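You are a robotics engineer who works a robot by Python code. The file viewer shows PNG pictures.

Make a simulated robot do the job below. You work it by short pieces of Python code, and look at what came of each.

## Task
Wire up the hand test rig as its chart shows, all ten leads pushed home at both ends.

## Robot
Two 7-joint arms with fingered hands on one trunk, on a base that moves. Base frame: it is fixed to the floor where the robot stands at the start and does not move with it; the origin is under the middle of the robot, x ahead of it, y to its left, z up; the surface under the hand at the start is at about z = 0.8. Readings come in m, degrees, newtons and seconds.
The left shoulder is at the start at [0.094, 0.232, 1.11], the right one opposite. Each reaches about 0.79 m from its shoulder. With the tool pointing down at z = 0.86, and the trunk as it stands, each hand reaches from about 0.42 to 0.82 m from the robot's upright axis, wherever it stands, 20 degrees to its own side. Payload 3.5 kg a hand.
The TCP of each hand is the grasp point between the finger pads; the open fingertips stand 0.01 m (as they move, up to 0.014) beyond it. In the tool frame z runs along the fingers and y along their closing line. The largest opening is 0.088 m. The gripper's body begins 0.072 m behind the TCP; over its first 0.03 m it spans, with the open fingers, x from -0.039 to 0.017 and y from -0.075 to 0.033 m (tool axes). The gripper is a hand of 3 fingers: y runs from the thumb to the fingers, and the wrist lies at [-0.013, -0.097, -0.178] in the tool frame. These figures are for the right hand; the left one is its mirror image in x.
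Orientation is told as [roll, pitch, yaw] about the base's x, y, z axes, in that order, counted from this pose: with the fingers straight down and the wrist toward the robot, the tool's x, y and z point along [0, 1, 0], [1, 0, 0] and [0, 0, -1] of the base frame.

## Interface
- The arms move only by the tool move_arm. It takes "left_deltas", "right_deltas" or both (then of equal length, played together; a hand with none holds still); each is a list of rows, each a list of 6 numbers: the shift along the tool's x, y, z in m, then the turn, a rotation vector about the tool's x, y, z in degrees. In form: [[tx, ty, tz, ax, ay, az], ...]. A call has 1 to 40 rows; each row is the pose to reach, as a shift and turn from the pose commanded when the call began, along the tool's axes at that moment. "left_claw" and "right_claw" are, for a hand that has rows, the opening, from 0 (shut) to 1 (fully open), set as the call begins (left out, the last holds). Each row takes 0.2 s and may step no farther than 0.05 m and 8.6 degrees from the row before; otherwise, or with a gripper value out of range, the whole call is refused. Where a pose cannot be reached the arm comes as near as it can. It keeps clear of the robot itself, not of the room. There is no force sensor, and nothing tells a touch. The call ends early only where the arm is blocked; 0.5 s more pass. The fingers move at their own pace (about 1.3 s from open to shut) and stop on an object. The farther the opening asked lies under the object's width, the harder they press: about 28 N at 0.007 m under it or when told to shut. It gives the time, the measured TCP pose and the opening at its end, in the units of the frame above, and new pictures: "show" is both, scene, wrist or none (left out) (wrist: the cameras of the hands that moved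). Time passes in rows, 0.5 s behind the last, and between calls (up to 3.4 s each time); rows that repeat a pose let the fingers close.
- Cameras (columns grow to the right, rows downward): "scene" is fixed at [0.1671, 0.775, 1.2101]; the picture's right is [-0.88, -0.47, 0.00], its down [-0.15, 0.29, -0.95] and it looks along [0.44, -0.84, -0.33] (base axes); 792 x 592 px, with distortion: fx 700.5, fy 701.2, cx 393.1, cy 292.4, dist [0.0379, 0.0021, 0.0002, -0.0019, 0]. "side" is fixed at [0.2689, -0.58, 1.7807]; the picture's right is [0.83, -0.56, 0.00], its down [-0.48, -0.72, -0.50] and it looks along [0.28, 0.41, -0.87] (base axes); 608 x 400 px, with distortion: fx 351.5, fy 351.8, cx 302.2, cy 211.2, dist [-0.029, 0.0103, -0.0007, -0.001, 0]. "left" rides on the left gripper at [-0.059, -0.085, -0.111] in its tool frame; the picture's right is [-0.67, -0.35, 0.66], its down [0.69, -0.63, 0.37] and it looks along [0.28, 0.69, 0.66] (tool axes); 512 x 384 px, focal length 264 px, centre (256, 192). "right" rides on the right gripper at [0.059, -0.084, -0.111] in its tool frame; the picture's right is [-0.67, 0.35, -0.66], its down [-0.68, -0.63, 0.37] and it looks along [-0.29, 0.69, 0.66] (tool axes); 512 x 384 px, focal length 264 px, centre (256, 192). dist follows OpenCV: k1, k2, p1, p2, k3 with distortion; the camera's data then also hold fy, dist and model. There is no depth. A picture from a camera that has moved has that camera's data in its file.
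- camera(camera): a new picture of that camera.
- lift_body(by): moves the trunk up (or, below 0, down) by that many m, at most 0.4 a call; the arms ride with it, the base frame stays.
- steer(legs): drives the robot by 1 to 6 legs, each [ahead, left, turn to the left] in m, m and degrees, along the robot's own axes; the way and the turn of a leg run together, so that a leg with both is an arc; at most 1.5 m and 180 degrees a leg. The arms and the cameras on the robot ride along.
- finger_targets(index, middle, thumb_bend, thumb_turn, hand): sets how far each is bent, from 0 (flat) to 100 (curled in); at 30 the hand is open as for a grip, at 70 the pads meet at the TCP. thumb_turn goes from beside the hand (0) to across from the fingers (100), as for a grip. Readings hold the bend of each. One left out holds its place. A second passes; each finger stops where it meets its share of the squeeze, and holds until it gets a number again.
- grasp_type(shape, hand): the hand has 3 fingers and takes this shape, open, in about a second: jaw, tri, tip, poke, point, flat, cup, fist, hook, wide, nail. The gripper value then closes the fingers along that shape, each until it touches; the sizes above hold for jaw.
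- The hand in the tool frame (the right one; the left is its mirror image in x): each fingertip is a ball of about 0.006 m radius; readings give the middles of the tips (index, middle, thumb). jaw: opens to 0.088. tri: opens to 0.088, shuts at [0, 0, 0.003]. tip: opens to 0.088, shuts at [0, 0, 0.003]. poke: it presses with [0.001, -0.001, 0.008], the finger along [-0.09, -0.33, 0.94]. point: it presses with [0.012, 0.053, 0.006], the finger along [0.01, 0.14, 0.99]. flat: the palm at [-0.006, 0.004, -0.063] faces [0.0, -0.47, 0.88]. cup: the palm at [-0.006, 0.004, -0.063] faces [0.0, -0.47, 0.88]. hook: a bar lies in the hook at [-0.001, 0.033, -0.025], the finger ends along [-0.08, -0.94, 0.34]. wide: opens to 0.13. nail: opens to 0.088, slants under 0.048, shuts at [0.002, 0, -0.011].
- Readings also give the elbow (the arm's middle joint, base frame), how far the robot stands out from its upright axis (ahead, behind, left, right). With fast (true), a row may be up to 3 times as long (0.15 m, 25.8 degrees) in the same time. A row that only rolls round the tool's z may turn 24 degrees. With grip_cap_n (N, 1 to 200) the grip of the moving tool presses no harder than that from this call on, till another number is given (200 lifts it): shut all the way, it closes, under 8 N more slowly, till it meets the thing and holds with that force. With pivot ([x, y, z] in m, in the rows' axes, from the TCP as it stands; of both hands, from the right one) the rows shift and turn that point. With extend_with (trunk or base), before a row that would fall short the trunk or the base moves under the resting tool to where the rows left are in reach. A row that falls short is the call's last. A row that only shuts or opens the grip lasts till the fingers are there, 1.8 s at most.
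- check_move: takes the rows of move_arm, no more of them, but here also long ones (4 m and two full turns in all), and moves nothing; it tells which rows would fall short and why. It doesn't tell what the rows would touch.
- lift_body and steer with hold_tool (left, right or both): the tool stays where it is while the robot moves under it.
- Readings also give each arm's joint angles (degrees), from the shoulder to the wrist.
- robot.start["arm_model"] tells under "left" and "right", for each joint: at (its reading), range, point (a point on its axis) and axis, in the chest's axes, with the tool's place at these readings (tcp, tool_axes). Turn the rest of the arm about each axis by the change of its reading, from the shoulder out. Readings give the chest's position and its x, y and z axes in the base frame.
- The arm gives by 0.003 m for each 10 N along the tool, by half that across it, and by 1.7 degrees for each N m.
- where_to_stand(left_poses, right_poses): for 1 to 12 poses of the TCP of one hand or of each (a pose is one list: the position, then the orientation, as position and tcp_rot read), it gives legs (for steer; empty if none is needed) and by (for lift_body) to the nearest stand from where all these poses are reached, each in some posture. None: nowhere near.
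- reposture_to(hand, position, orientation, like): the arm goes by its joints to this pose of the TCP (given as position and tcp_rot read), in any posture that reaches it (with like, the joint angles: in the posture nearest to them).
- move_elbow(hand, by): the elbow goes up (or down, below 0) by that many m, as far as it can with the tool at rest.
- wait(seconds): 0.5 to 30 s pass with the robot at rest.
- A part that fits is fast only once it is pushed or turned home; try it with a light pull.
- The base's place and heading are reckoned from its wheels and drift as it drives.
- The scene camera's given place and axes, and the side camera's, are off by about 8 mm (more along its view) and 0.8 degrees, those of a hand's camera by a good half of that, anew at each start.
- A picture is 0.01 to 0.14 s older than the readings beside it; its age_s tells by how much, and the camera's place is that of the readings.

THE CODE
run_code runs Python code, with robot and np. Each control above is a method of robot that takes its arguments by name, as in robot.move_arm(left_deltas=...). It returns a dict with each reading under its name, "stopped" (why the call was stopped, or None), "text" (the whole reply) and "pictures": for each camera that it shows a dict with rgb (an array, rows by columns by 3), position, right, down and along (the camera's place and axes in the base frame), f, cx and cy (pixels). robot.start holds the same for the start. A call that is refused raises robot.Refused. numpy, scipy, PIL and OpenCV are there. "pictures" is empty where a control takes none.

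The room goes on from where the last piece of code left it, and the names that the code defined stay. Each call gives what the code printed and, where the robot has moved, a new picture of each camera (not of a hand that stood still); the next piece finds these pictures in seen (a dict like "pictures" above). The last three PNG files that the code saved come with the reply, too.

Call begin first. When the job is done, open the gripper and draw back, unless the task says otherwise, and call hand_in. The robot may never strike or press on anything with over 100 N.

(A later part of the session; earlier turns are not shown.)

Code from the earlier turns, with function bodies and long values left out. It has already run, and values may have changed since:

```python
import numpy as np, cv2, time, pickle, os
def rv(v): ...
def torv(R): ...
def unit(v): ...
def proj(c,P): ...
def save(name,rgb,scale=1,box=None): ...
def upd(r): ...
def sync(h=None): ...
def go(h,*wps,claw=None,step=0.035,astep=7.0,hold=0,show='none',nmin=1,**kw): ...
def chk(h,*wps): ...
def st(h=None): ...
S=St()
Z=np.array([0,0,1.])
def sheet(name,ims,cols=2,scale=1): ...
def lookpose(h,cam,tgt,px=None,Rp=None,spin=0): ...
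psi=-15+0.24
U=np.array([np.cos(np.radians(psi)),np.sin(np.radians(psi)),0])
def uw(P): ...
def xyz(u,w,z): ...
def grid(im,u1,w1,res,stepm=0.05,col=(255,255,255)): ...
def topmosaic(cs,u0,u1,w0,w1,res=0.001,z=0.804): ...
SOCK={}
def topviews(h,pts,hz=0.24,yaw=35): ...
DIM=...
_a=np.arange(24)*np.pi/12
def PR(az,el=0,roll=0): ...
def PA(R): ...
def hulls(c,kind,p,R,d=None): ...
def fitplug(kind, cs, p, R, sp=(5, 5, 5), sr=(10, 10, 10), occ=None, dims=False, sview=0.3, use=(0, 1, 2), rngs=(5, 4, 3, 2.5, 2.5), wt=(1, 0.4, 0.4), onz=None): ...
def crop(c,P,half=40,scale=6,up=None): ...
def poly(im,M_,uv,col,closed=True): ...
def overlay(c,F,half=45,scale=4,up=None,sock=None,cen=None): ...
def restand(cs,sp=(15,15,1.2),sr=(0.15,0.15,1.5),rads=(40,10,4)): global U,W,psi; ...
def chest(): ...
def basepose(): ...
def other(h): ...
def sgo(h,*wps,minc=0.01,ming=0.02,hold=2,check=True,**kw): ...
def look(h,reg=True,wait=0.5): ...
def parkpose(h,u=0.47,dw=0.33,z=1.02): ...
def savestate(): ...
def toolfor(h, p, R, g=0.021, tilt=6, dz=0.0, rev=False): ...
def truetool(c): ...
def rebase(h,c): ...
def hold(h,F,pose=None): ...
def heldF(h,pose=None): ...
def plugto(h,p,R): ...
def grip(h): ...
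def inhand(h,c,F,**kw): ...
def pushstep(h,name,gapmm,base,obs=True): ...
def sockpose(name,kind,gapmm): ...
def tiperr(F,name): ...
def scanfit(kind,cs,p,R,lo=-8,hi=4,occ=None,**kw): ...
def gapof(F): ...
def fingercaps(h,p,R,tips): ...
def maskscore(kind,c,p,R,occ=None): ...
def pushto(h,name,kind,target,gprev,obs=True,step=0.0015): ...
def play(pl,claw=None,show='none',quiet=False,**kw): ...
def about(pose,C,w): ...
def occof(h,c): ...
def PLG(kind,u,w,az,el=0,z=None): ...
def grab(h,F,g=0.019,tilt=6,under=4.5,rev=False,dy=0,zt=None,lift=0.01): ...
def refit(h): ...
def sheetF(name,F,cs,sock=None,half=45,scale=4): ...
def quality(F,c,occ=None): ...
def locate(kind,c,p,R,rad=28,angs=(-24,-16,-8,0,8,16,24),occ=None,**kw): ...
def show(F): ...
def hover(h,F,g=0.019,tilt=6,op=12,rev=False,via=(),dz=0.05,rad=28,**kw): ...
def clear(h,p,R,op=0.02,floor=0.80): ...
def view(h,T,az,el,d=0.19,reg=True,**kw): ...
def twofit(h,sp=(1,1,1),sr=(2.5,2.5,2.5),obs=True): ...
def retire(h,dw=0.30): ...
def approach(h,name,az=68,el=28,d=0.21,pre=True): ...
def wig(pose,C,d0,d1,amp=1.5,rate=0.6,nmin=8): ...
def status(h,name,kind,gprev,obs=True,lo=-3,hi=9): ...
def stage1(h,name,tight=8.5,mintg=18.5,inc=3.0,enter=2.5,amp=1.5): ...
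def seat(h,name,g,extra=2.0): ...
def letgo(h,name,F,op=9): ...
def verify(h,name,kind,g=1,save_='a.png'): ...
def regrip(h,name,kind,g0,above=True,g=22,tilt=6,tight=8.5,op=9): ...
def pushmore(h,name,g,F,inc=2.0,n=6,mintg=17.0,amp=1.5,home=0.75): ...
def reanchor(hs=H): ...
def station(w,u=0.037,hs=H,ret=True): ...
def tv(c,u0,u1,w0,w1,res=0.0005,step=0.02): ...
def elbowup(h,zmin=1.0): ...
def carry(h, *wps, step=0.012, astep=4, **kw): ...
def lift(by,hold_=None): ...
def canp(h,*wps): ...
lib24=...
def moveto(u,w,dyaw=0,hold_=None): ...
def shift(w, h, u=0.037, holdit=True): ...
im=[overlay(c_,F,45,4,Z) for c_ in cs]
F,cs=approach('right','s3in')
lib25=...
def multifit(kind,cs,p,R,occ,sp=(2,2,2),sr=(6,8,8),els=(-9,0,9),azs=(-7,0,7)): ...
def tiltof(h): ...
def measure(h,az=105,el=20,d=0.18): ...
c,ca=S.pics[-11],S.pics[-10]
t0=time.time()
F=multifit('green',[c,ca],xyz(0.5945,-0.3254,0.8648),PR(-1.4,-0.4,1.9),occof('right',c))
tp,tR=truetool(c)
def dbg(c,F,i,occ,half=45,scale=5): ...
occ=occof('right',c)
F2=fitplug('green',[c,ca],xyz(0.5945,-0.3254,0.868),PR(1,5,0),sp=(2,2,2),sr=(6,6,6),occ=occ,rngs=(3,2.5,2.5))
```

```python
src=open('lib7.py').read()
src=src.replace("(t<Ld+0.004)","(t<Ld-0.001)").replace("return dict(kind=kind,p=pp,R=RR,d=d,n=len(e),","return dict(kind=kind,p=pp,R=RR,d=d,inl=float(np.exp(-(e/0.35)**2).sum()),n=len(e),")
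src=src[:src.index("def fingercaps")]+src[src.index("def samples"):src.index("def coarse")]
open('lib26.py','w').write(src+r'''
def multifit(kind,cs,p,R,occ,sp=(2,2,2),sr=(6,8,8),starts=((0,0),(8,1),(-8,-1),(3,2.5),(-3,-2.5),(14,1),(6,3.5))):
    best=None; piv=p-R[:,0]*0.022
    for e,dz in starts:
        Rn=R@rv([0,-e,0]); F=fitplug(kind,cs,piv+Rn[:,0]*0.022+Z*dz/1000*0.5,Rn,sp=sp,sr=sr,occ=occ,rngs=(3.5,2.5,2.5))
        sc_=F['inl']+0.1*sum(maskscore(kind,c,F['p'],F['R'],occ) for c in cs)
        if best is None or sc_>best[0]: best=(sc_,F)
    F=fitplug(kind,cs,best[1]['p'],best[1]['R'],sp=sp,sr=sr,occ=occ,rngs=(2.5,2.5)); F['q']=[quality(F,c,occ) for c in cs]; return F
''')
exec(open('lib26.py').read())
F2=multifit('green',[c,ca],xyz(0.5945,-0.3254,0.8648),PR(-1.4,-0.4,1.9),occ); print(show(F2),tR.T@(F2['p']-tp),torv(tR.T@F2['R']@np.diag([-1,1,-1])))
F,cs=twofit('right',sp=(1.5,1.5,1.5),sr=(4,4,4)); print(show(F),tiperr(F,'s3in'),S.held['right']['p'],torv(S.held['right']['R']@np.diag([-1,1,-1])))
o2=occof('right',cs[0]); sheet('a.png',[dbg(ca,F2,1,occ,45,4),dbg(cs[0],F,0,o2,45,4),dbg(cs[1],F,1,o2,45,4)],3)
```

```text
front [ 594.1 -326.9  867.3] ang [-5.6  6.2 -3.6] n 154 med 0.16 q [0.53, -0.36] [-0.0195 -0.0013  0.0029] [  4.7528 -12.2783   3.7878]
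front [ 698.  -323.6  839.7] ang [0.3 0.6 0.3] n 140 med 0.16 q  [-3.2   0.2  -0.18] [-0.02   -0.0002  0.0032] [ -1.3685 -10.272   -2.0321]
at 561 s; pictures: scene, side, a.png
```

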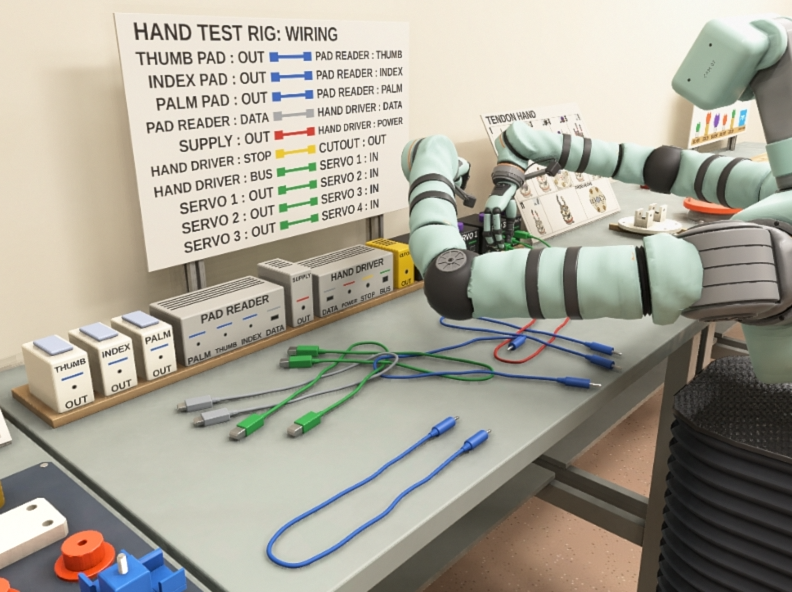

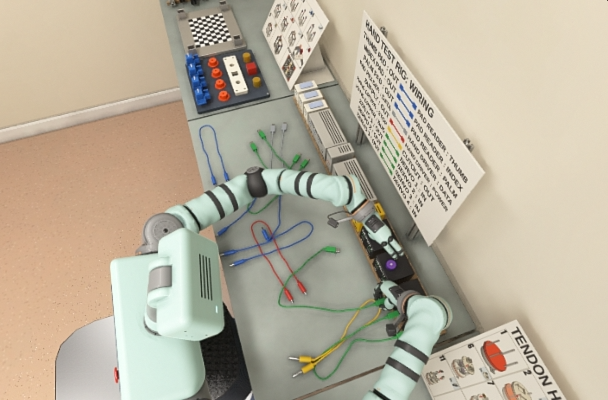

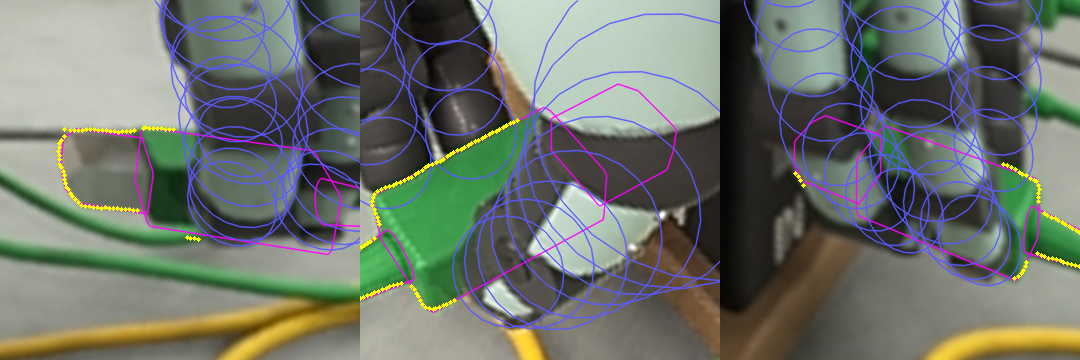

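```python
def reltool(F,c): tp,tR=truetool(c); return tR.T@(F['p']-tp),tR.T@F['R']
A_=reltool(F2,c); B_=reltool(F,cs[0]); ims=[]
for c_ in (c,cs[0]):
    tp,tR=truetool(c_); im,M_=crop(c_,tp+tR@[0.003,0,0.004],36,9)
    for (p_,R_),col in ((A_,(255,0,255)),(B_,(255,255,0))):
        for ix,uv in hulls(c_,'green',tp+tR@p_,tR@R_): poly(im,M_,uv,col)
    ims.append(im)
sheet('a.png',ims,2)
```

```text
at 561 s; pictures: a.png
```

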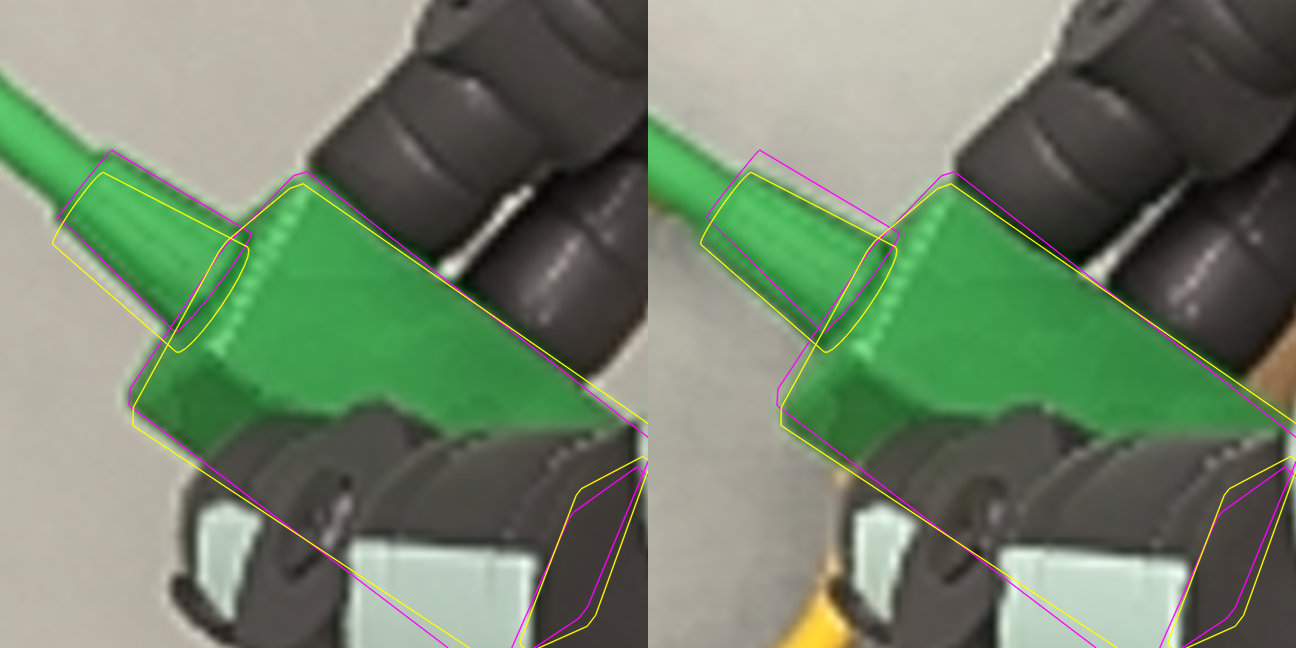

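```python
lib27 = r'''
def finish(h,name,g,F,cs):
    kind=S.held[h]['kind']; L=DIM[kind][3]
    if g>1.5:
        if g>L-4.0: print('too shallow to regrip'); return None
        go(h,(S.cmd[h][0]-U*max(0,-F['lag'][0]-0.5)/1000,None))
        g,F,cs=regrip(h,name,kind,g,above=False)
        g,F,cs=pushmore(h,name,g,F,inc=3.0,n=12,home=1.0)
    else: g,F,cs=seat(h,name,g)
    letgo(h,name,F); return verify(h,name,kind,max(1,round(g)))
def insert(h,name,**kw):
    t=tiltof(h); g,F,cs=stage1(h,name,mintg=17.5+max(0,2-t)*0.7,**kw)
    r=finish(h,name,g,F,cs)
    if r is None: sheetF('a.png',F,cs,name)
    return r
'''
open('lib27.py','w').write(lib27); exec(lib27)
r=insert('right','s3in')
```

```text
tcp gap 30.2 lag [0.1 0.4 1.4] | plug gap 11.6 off [0.1 0.7] ang [-1.6 -2.4 -0.2] n 131 w 0.0104
 tcp gap 28.8 lag [-1.5  0.8  1.4] | plug gap 10.4 off [0.5 0.6] ang [-1.6 -3.3 -0.7] n 131 w 0.0097
 tcp gap 26.5 lag [-2.1  1.3  1.4] | plug gap 8.5 off [0.6 0.5] ang [-3.  -3.3 -0.3] n 136 w 0.0097
 tcp gap 31.2 lag [-0.7  1.5  0.1] | plug gap 8.0 off [-0.5  0.6] ang [ 0.4 -1.2 -0.1] n 42 w 0.012
 tcp gap 28.6 lag [-1.1  1.4  0.8] | plug gap 6.8 off [-0.8  0.5] ang [-0.  -1.7  0.2] n 34 w 0.0119
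 tcp gap 25.7 lag [-1.2  0.5 -0. ] | plug gap 6.1 off [0.5 0.4] ang [-1.5 -3.2 -0.7] n 96 w 0.0118
 tcp gap 22.7 lag [-1.2 -0.2  0.3] | plug gap 4.5 off [ 0.5 -0.2] ang [ 2.1 -3.6 -0.3] n 100 w 0.0114
 tcp gap 19.4 lag [-0.9  0.1  0.1] | plug gap 1.0 off [0.6 0.2] ang [ 1.7 -3.7 -0.3] n 111 w 0.0116
 tcp gap 18.4 lag [-2.6  0.4  0.2] | plug gap 0.7 off [0.5 0.4] ang [ 0.5 -3.  -0.1] n 114 w 0.0112
 tcp gap 17.2 lag [-3.1  0.5  0.3] | plug gap 0.6 off [0.4 0.4] ang [ 0.5 -2.7  0.6] n 121 w 0.0112
VERIFY s3in front [ 714.3 -323.7  840.5] ang [-0.1 -1.5 -0.7] n 157 med 0.12 q  gap 0.6 [106, 23]
at 600 s; pictures: scene, right, side, a.png
```

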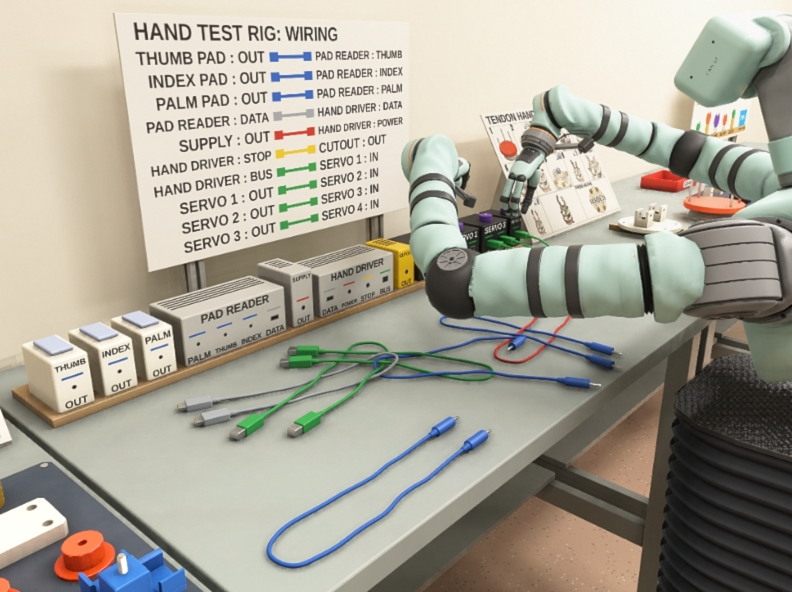

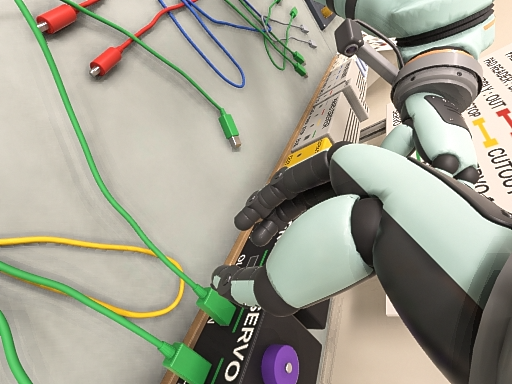

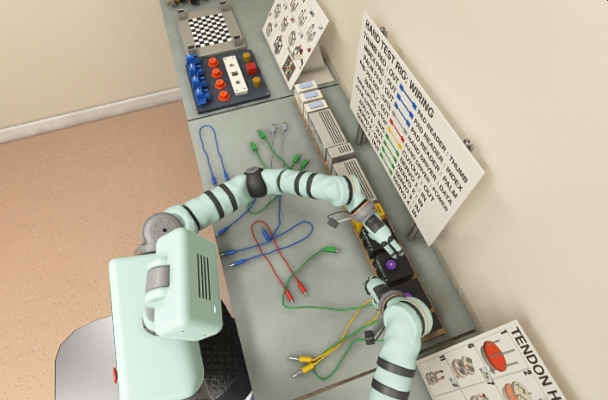

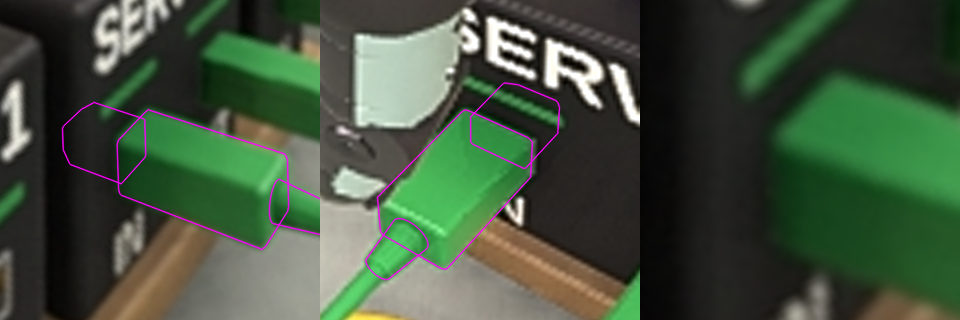

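```python
c0=S.pics[-1]; F=locate('green',c0,*[PLG('green',640,-135,-20)[k] for k in 'pR'],rad=35); print(show(F))
retire('left',0.33)
c,F=hover('right',F,via=[(S.cmd['right'][0]+Z*0.01,None)]); elbowup('right',1.02)
F3=fitplug('green',[c0,c],F['p'],F['R'],sp=(2,2,2),sr=(10,5,5),occ=occof('right',c)); print(show(F3))
sheetF('a.png',F3,[c0,c])
```

```text
front [ 632.1 -129.   805.7] ang [-26.6  -0.   -0.2] n 81 med 0.18 q 0.69
hover front [ 632.  -128.8  805.7] ang [-25.8   0.    0. ] n 130 med 0.09 q 1.02 reg 155
front [ 632.2 -128.7  805.4] ang [-25.9   0.1   0.7] n 212 med 0.10 q
at 607 s; pictures: scene, right, left, side, a.png
```

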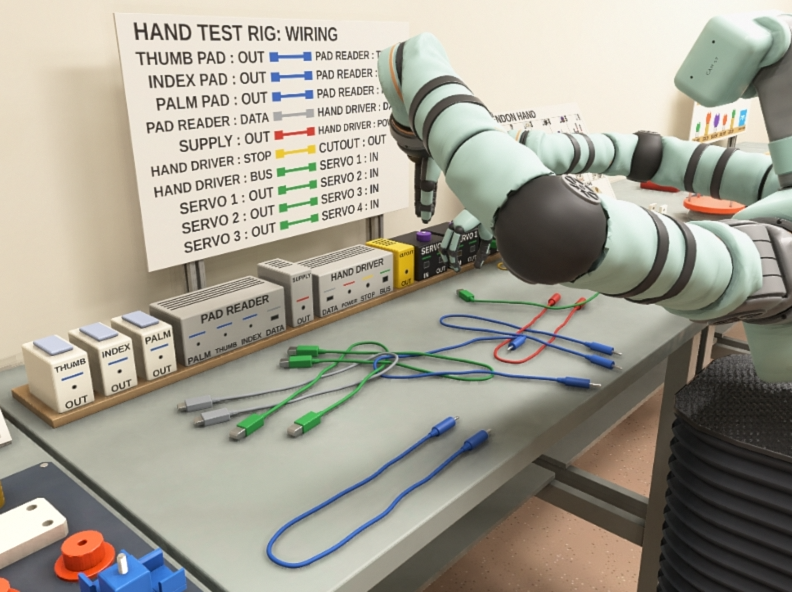

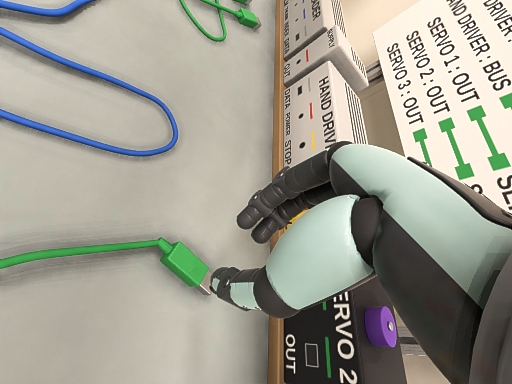

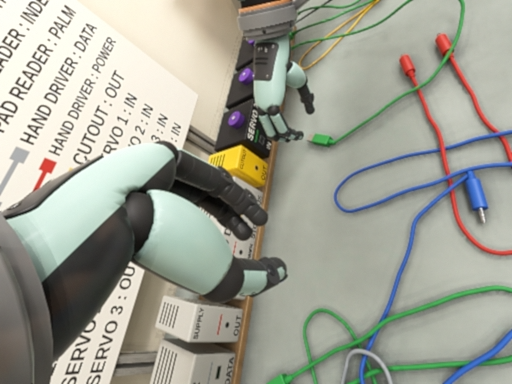

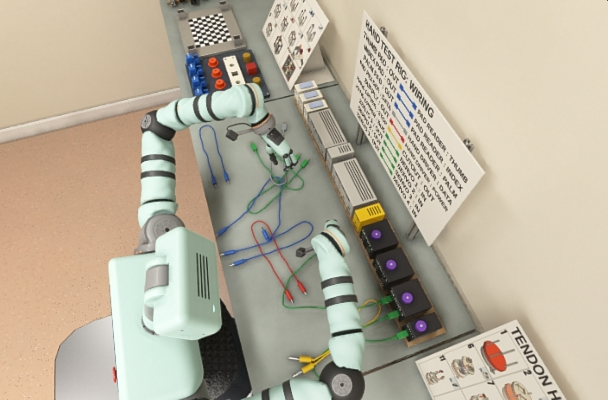

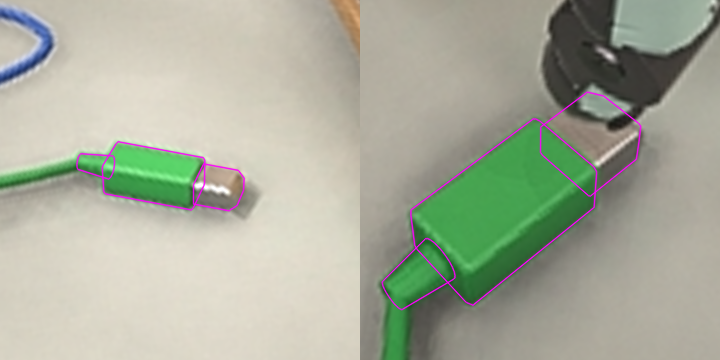

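```python
lib28 = r'''
def approach(h,name,az=76,el=24,d=0.19,pre=True,stand=22):
    kind=S.held[h]['kind']; L=DIM[kind][3]; sg=1 if h=='right' else -1; s_=SOCK[name]; ims=[]
    if pre:
        sgo(h,plugto(h,xyz(s_[0]-L/1000-0.05,s_[1],0.858),PR(0)),plugto(h,*sockpose(name,kind,L+stand)),step=0.012,astep=4,minc=0.002)
        elbowup(h,0.97); t=chk(h,plugto(h,*sockpose(name,kind,-8)))
        if 'every row' not in t: raise RuntimeError(t[:400])
        view(other(h),xyz(*s_)-U*(L/2000+0.012),sg*az,el,d,daz=5)
    c=look(h); rebase(h,c); ca=look(other(h),wait=0); F0=inhand(h,c,heldF(h),rngs=(6,5,4,3,2.5))
    F=multifit(kind,[c,ca],F0['p'],F0['R'],occof(h,c)); hold(h,F); ims.append(overlay(ca,F,45,4,Z,s_))
    print(' first reg',c['reg']['n'],ca['reg']['n'],'n',F['n'],'inl %.0f'%F['inl'],'tip',tiperr(F,name),'ang',PA(F['R']).round(1))
    for i,gm in enumerate((L+12,L+5,L+3,L+3,L+3)):
        go(h,plugto(h,*sockpose(name,kind,gm)),step=0.004,astep=1.5,hold=1)
        F,cs=twofit(h); e=tiperr(F,name); a=PA(F['R']); print(' reg',[c['reg']['n'] for c in cs],'n',F['n'],'inl %.0f'%F['inl'],'tip',e,'ang',a.round(1))
        if i>=2 and np.hypot(e[1],e[2])<0.5 and max(abs(a[:2]))<1.5: break
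    print(' inhand',S.held[h]['p'].round(4),'tilt %.1f'%tiltof(h),'elbows',S.r['left_elbow'][2],S.r['right_elbow'][2])
    sheet('b.png',ims+[overlay(c_,F,45,4,Z,s_) for c_ in cs],3); F['ok']=np.hypot(e[1],e[2])<0.9 and F['inl']>50
    return F,cs
'''
open('lib28.py','w').write(lib28); exec(lib28)
c=look('right'); rebase('right',c); F=locate('green',c,F['p'],F['R'],occ=occof('right',c)); assert F['q']>0.8
c,F=grab('right',F,g=0.020,under=5.5)
carry('right',(632,-135,850,-20)); F,cs=approach('right','s2out')
```

```text
held front [ 633.2 -125.8  815.1] ang [-20.1  -1.7  -3.5] n 76 med 0.10 q  [-0.0207  0.0022  0.0062] (0.0124, [[5.0, 10.2, 2.4], [-8.5, 11.7, 2.8], [-1.3, -11.3, 1.6]], [67.0, 65.0, 64.0, 100.0])
 first reg 74 80 n 122 inl 100 tip [-21.    -3.82   1.22] ang [-4.7  2.4 -0. ]
 reg [36, 76] n 127 inl 96 tip [-12.28   0.91   0.44] ang [0.2 0.3 0.3]
 reg [42, 73] n 125 inl 92 tip [-6.13 -0.55 -0.43] ang [ 0.2 -0.2  0. ]
 reg [43, 63] n 125 inl 94 tip [-1.61  0.27 -0.07] ang [ 0.2 -0.1  0.3]
 inhand [-0.0209  0.0003  0.0048] tilt 4.7 elbows 0.9218 0.9689
at 625 s; pictures: scene, right, left, side, b.png
```

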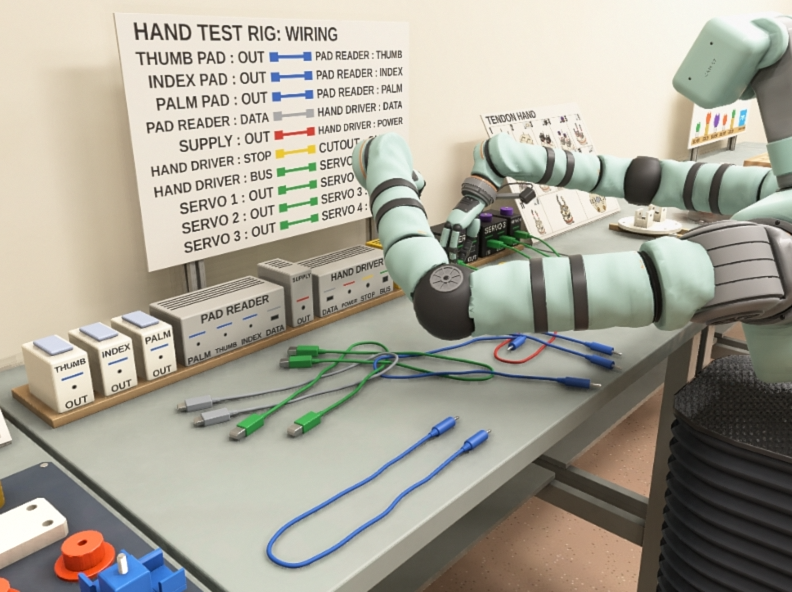

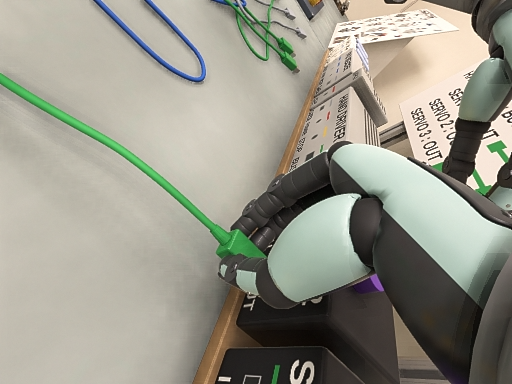

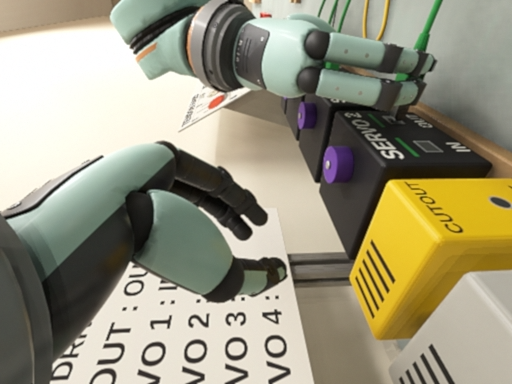

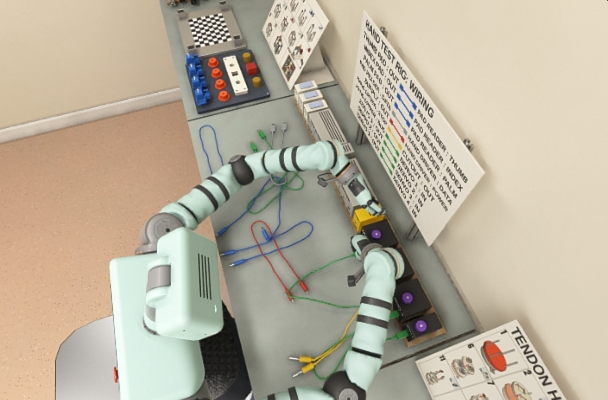

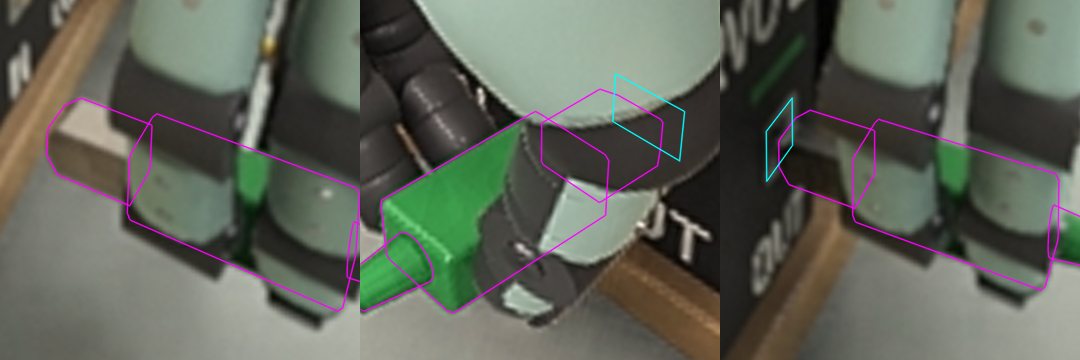

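```python
r=insert('right','s2out')
```

```text
tcp gap 33.7 lag [-1.3 -0.7  0.7] | plug gap 12.2 off [-0.5  0.3] ang [ 1.2 -0.3  0.6] n 110 w 0.0122
 tcp gap 30.6 lag [-1.2 -0.1  0.6] | plug gap 10.0 off [-0.3  0. ] ang [-0.2  0.3 -0. ] n 115 w 0.0095
 tcp gap 28.4 lag [-2.  -0.3  1.3] | plug gap 7.5 off [-0.3  0.1] ang [ 0.3 -1.  -0.2] n 107 w 0.0095
 tcp gap 26.0 lag [-2.6  0.4  1.7] | plug gap 5.8 off [-0.   0.2] ang [-0.5 -1.7 -0.1] n 119 w 0.0096
 tcp gap 24.1 lag [-3.7  0.9  1.5] | plug gap 3.5 off [0.1 0.1] ang [-1.8 -1.9  1.4] n 122 w 0.0104
 tcp gap 20.4 lag [-3.  -0.5  1.4] | plug gap 1.2 off [-0.2  0.1] ang [ 2.4 -1.1 -0.1] n 113 w 0.0101
 tcp gap 19.3 lag [-3.9  0.1  1.3] | plug gap 0.6 off [ 0.3 -0.1] ang [ 0.6 -1.1  0.5] n 121 w 0.0101
VERIFY s2out front [ 714.8 -173.9  840.2] ang [-0.2  0.2  1.9] n 173 med 0.15 q  gap 0.1 [69, 0]
at 648 s; pictures: scene, right, side, a.png
```

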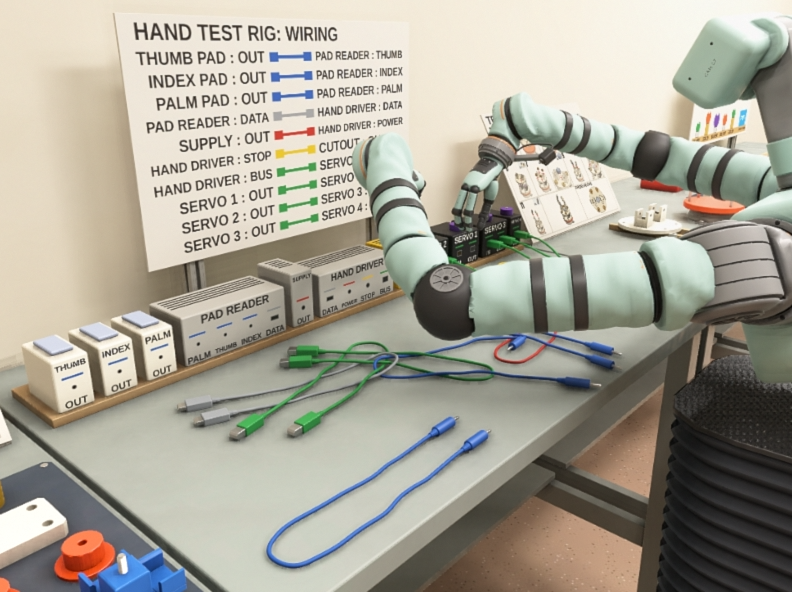

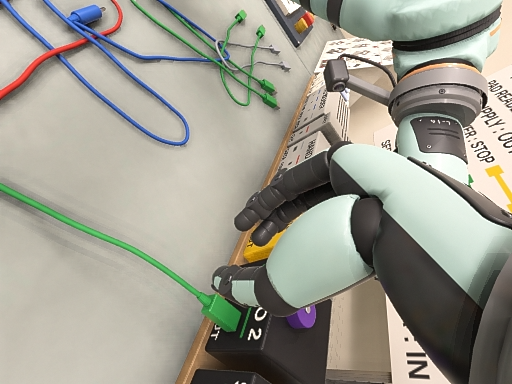

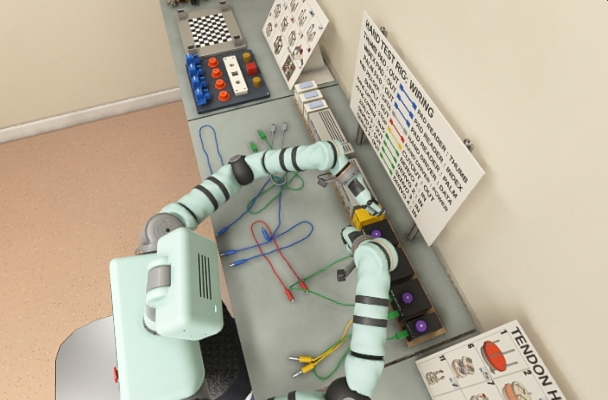

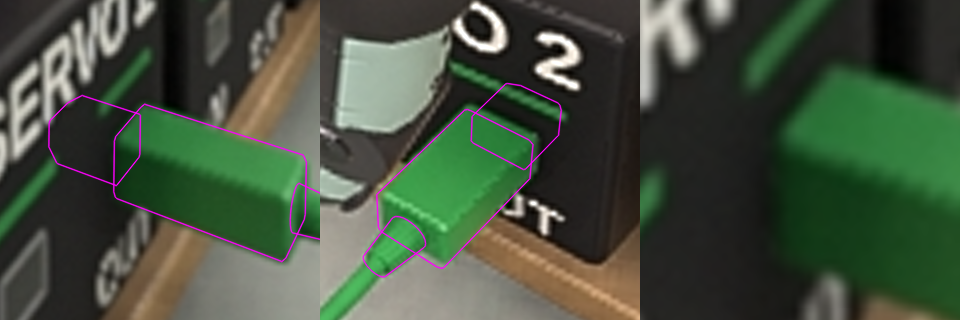

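```python
cs=station(0.13)
def topshots(h,pts,hz=0.25):
    out=[]
    for v in topviews(h,pts,hz):
        try: sgo(h,v,ming=0.04); out.append(look(h))
        except RuntimeError as e: print('skip',str(e)[:80])
    return out
retire('left',0.42); A_=topshots('right',[(0.45,-0.2),(0.42,-0.05),(0.40,0.07),(0.53,0.10)]); retire('right',0.33)
B_=topshots('left',[(0.57,0.2),(0.56,0.33),(0.42,0.3)])
im=topmosaic(A_+B_+cs,0.29,0.72,-0.30,0.46,0.0005); save('a.png',grid(im,0.72,0.46,0.0005))
```

```text
base [0.037 0.13  0.325]
restand {'n': 156, 'med': 0.07, 'dx': array([ 1.82, -1.36,  0.5 , -0.06, -0.04,  0.06]), 'sd': array([0.33, 0.22, 0.36, 0.03, 0.1 , 0.03])}
restand {'n': 199, 'med': 0.06, 'dx': array([ 0.13, -2.45,  0.66,  0.02,  0.  ,  0.05]), 'sd': array([0.29, 0.17, 0.33, 0.02, 0.09, 0.02])}
at 685 s; pictures: scene, right, left, side, a.png
```

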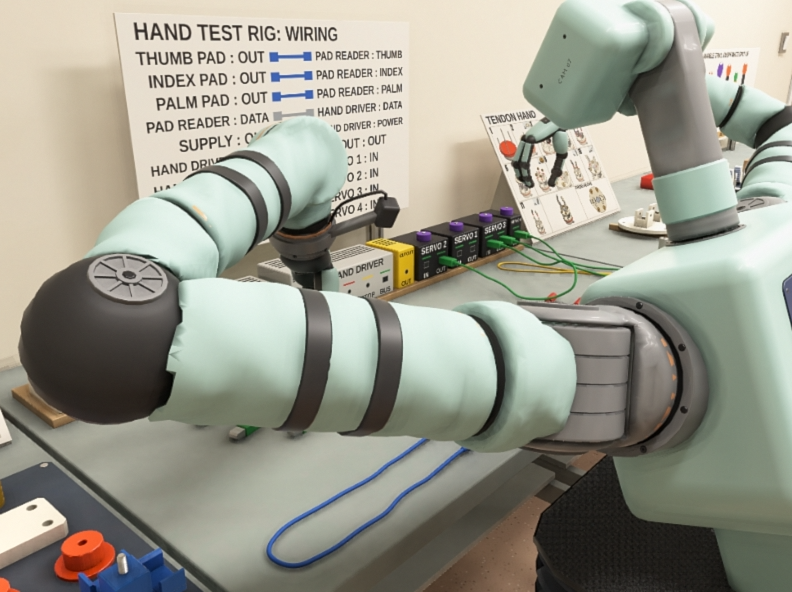

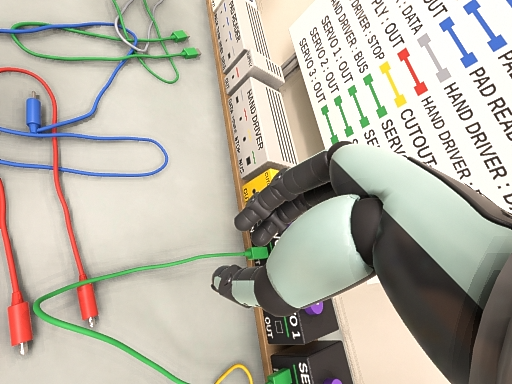

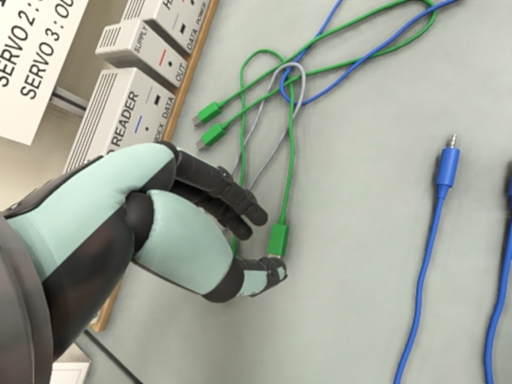

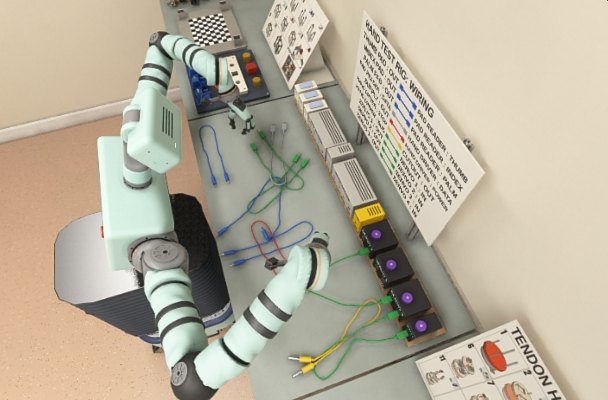

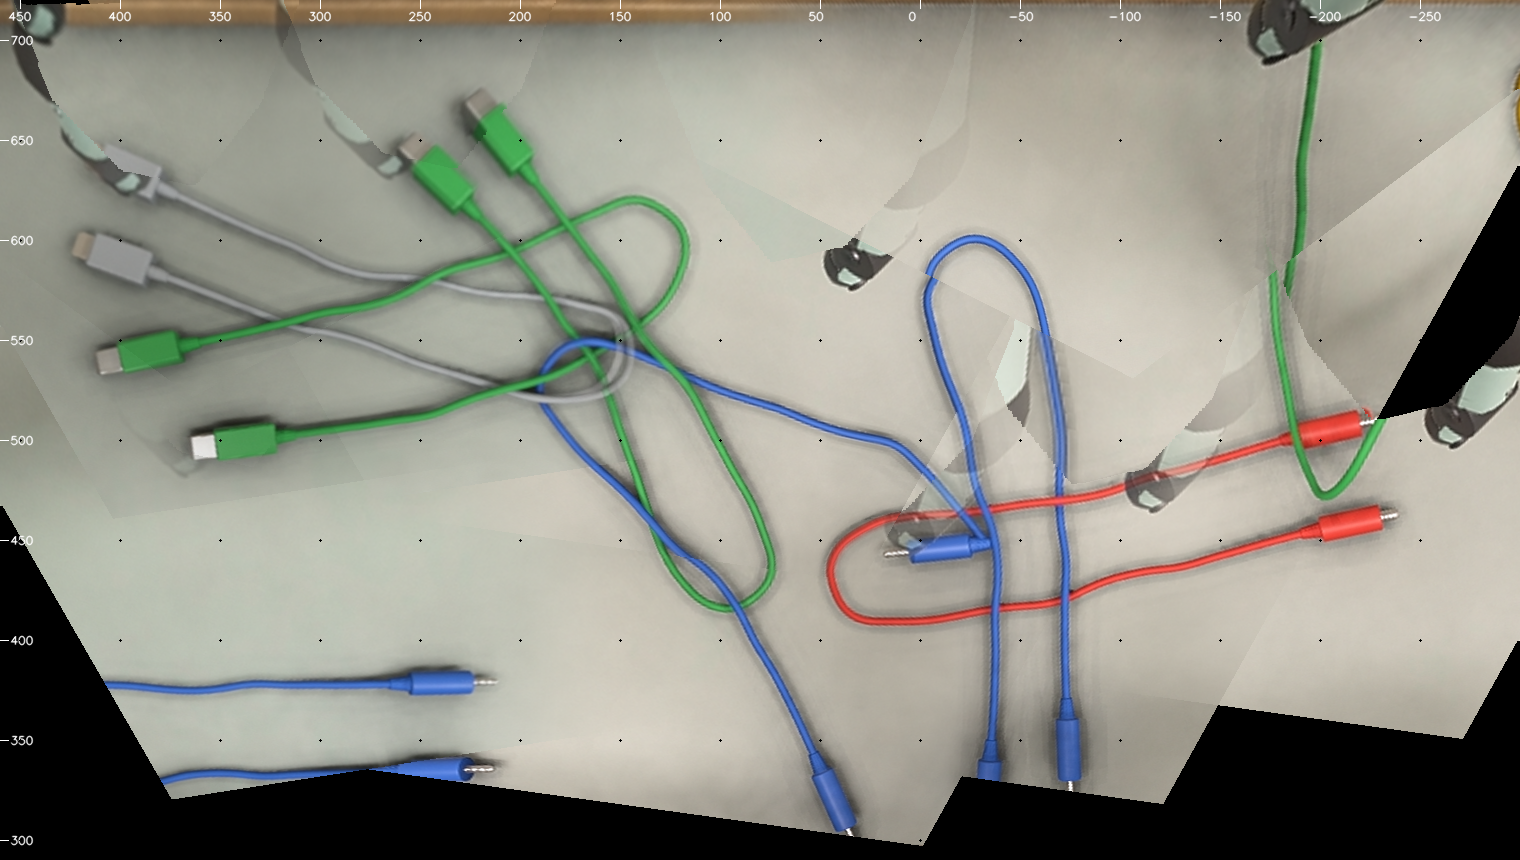

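```python
retire('left',0.40); go('right',(None,None),claw=0.0)
T=xyz(0.55,0.155,0.805); c1=view('right',T,-20,70,0.15,minc=0.015); c2=view('right',T,-70,50,0.17,minc=0.015)
sheet('a.png',[tv(c,0.49,0.63,0.09,0.25,0.00022) for c in (c1,c2)],2)
```

```text
at 698 s; pictures: scene, right, left, side, a.png
```

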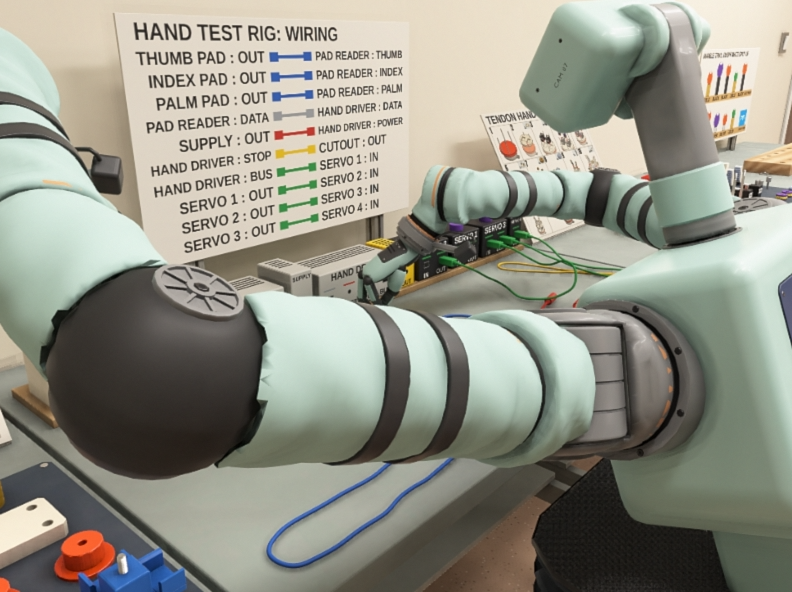

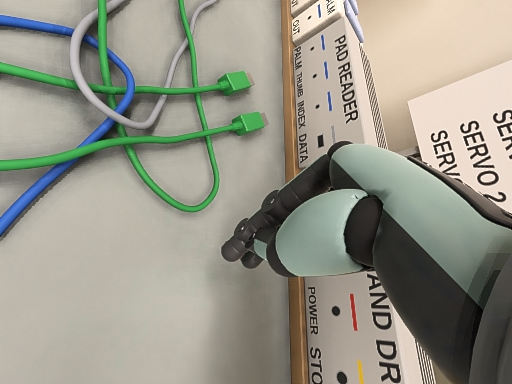

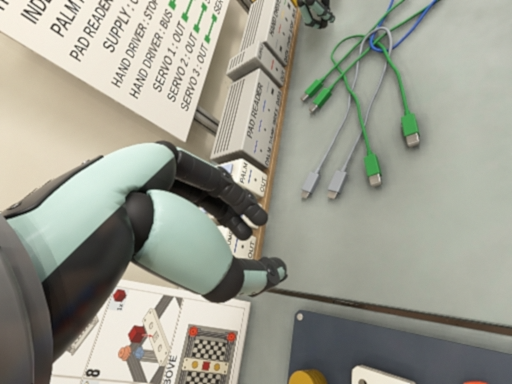

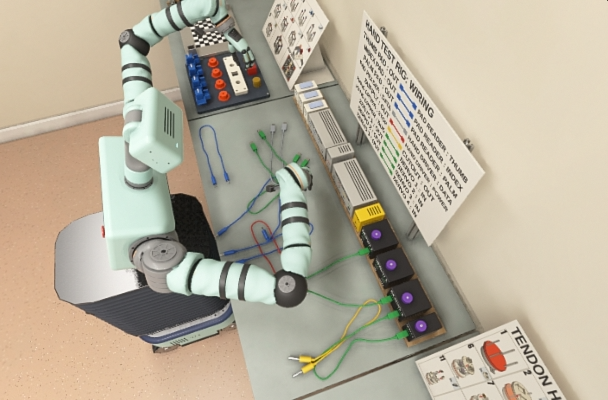

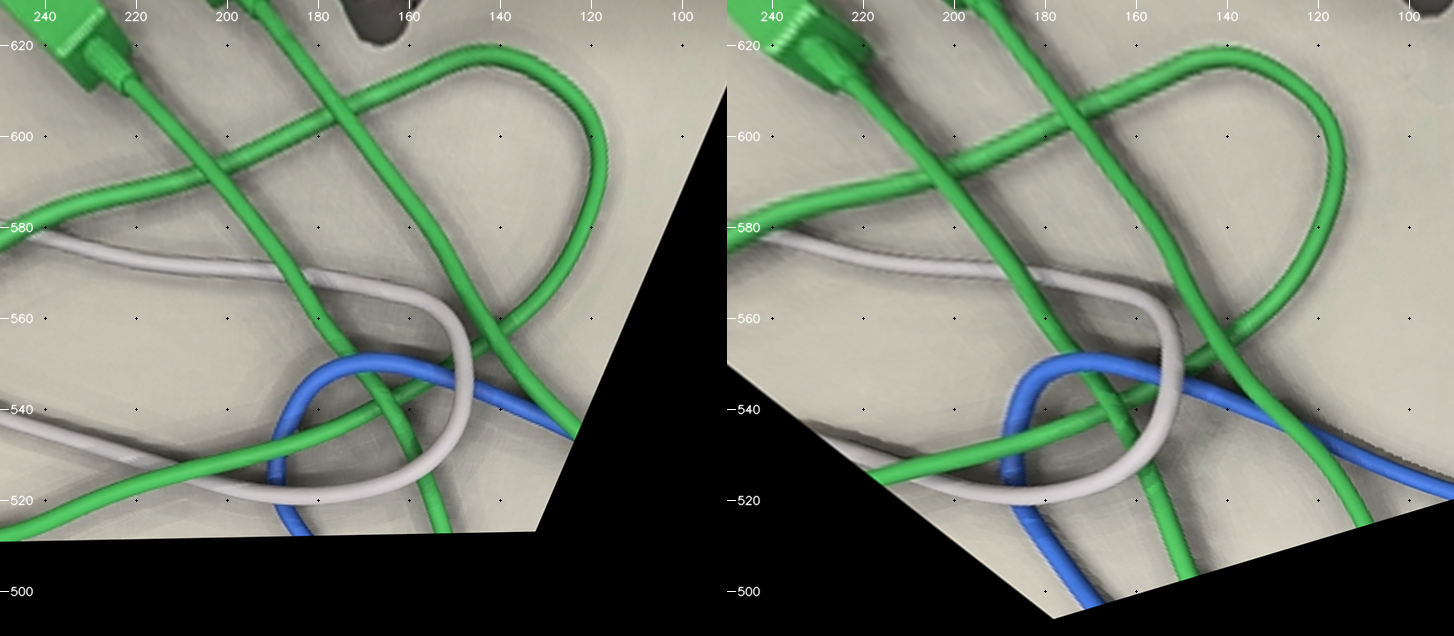

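```python
F=locate('green',c2,*[PLG('green',662,217,31)[k] for k in 'pR']); print(show(F))
gp,gR=toolfor('right',F['p'],F['R'],0.02,6); gp[2]=0.81
print(chk('right',(S.cmd['right'][0]+Z*0.04,None),(gp+Z*0.05,gR),(gp,gR))[:260])
gp,gR=toolfor('left',F['p'],F['R'],0.02,6); gp[2]=0.81
print(chk('left',(gp+Z*0.05,gR),(gp,gR))[:260])
```

```text
front [658.9 218.8 805.7] ang [41.2 -0.2  0.2] n 70 med 0.28 q 0.88
every row is in reach
right fingertips at the last pose, as now bent (base frame): [[0.673, 0.03, 0.809], [0.683, 0.036, 0.813], [0.668, 0.048, 0.816]]
every row is in reach
left fingertips at the last pose, as now bent (base frame): [[0.679, 0.019, 0.807], [0.693, 0.025, 0.809], [0.669, 0.053, 0.809]]
at 700 s; pictures: scene, side
```

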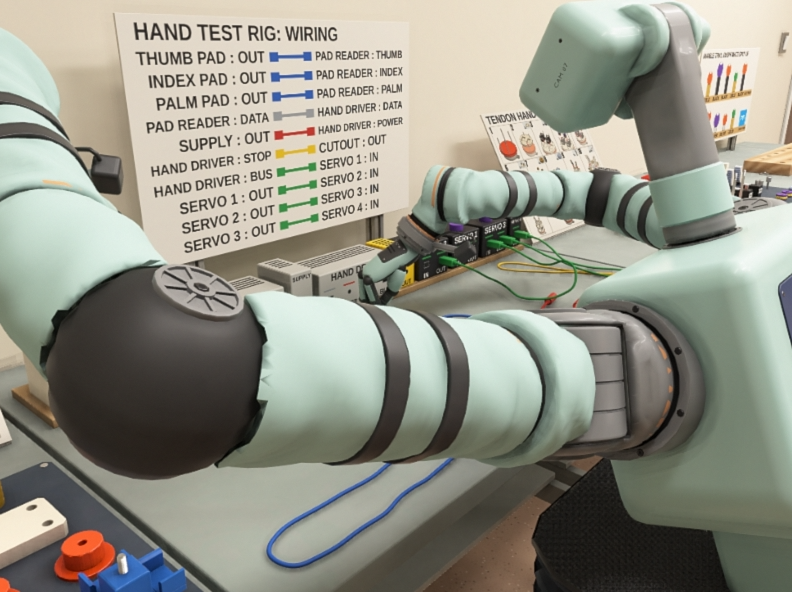

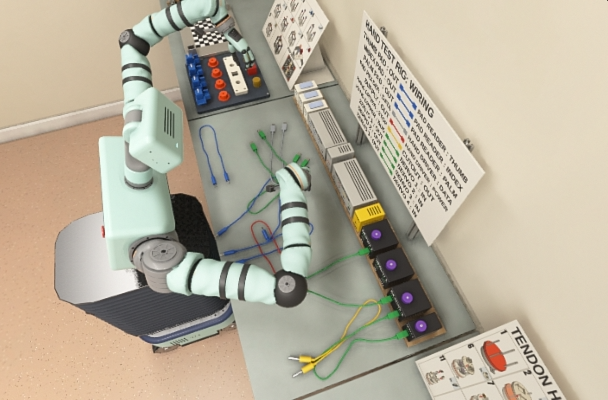

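```python
c,F=hover('right',F,g=0.02,op=8,via=[(S.cmd['right'][0]+Z*0.04,None)]); elbowup('right',1.02)
c=look('right'); rebase('right',c); F=locate('green',c,F['p'],F['R'],rad=10,occ=occof('right',c)); print(show(F)); im0=overlay(c,F,45,4); assert F['q']>0.75
c,F=grab('right',F,g=0.020,under=5.5,dy=-1)
carry('right',(640,200,870,30),(600,60,900,-20),(560,-100,920,-60),(560,-190,930,-70),step=0.015); c,F=refit('right')
sgo('left',parkpose('left',0.46,0.22,1.03))
cl=look('left'); save('a.png',tv(cl,0.29,0.71,-0.1,0.45,0.0007,0.05))
```

```text
hover front [659.3 217.6 805.7] ang [38.4 -0.2  0.2] n 154 med 0.07 q 1.02 reg 81
elbow right 0.9869 -> 1.0107 None
front [659.2 217.6 805.6] ang [38.5 -0.3  0.3] n 150 med 0.07 q 1.04
held front [659.2 217.6 814.6] ang [37.5 -0.8  0.1] n 5 med 0.04 q  [-0.02    0.0023  0.0071] (0.0068, [[4.6, -3.9, -2.0], [-8.9, -1.2, -4.0], [-0.8, 7.0, -4.9]], [75.0, 74.0, 78.0, 100.0])
refit front [ 557.2 -187.4  927.8] ang [-70.1  -0.2   0.1] n 2 med 0.35 q  [-0.02    0.0023  0.0071] 0.0068
at 728 s; pictures: scene, right, left, side, a.png
```

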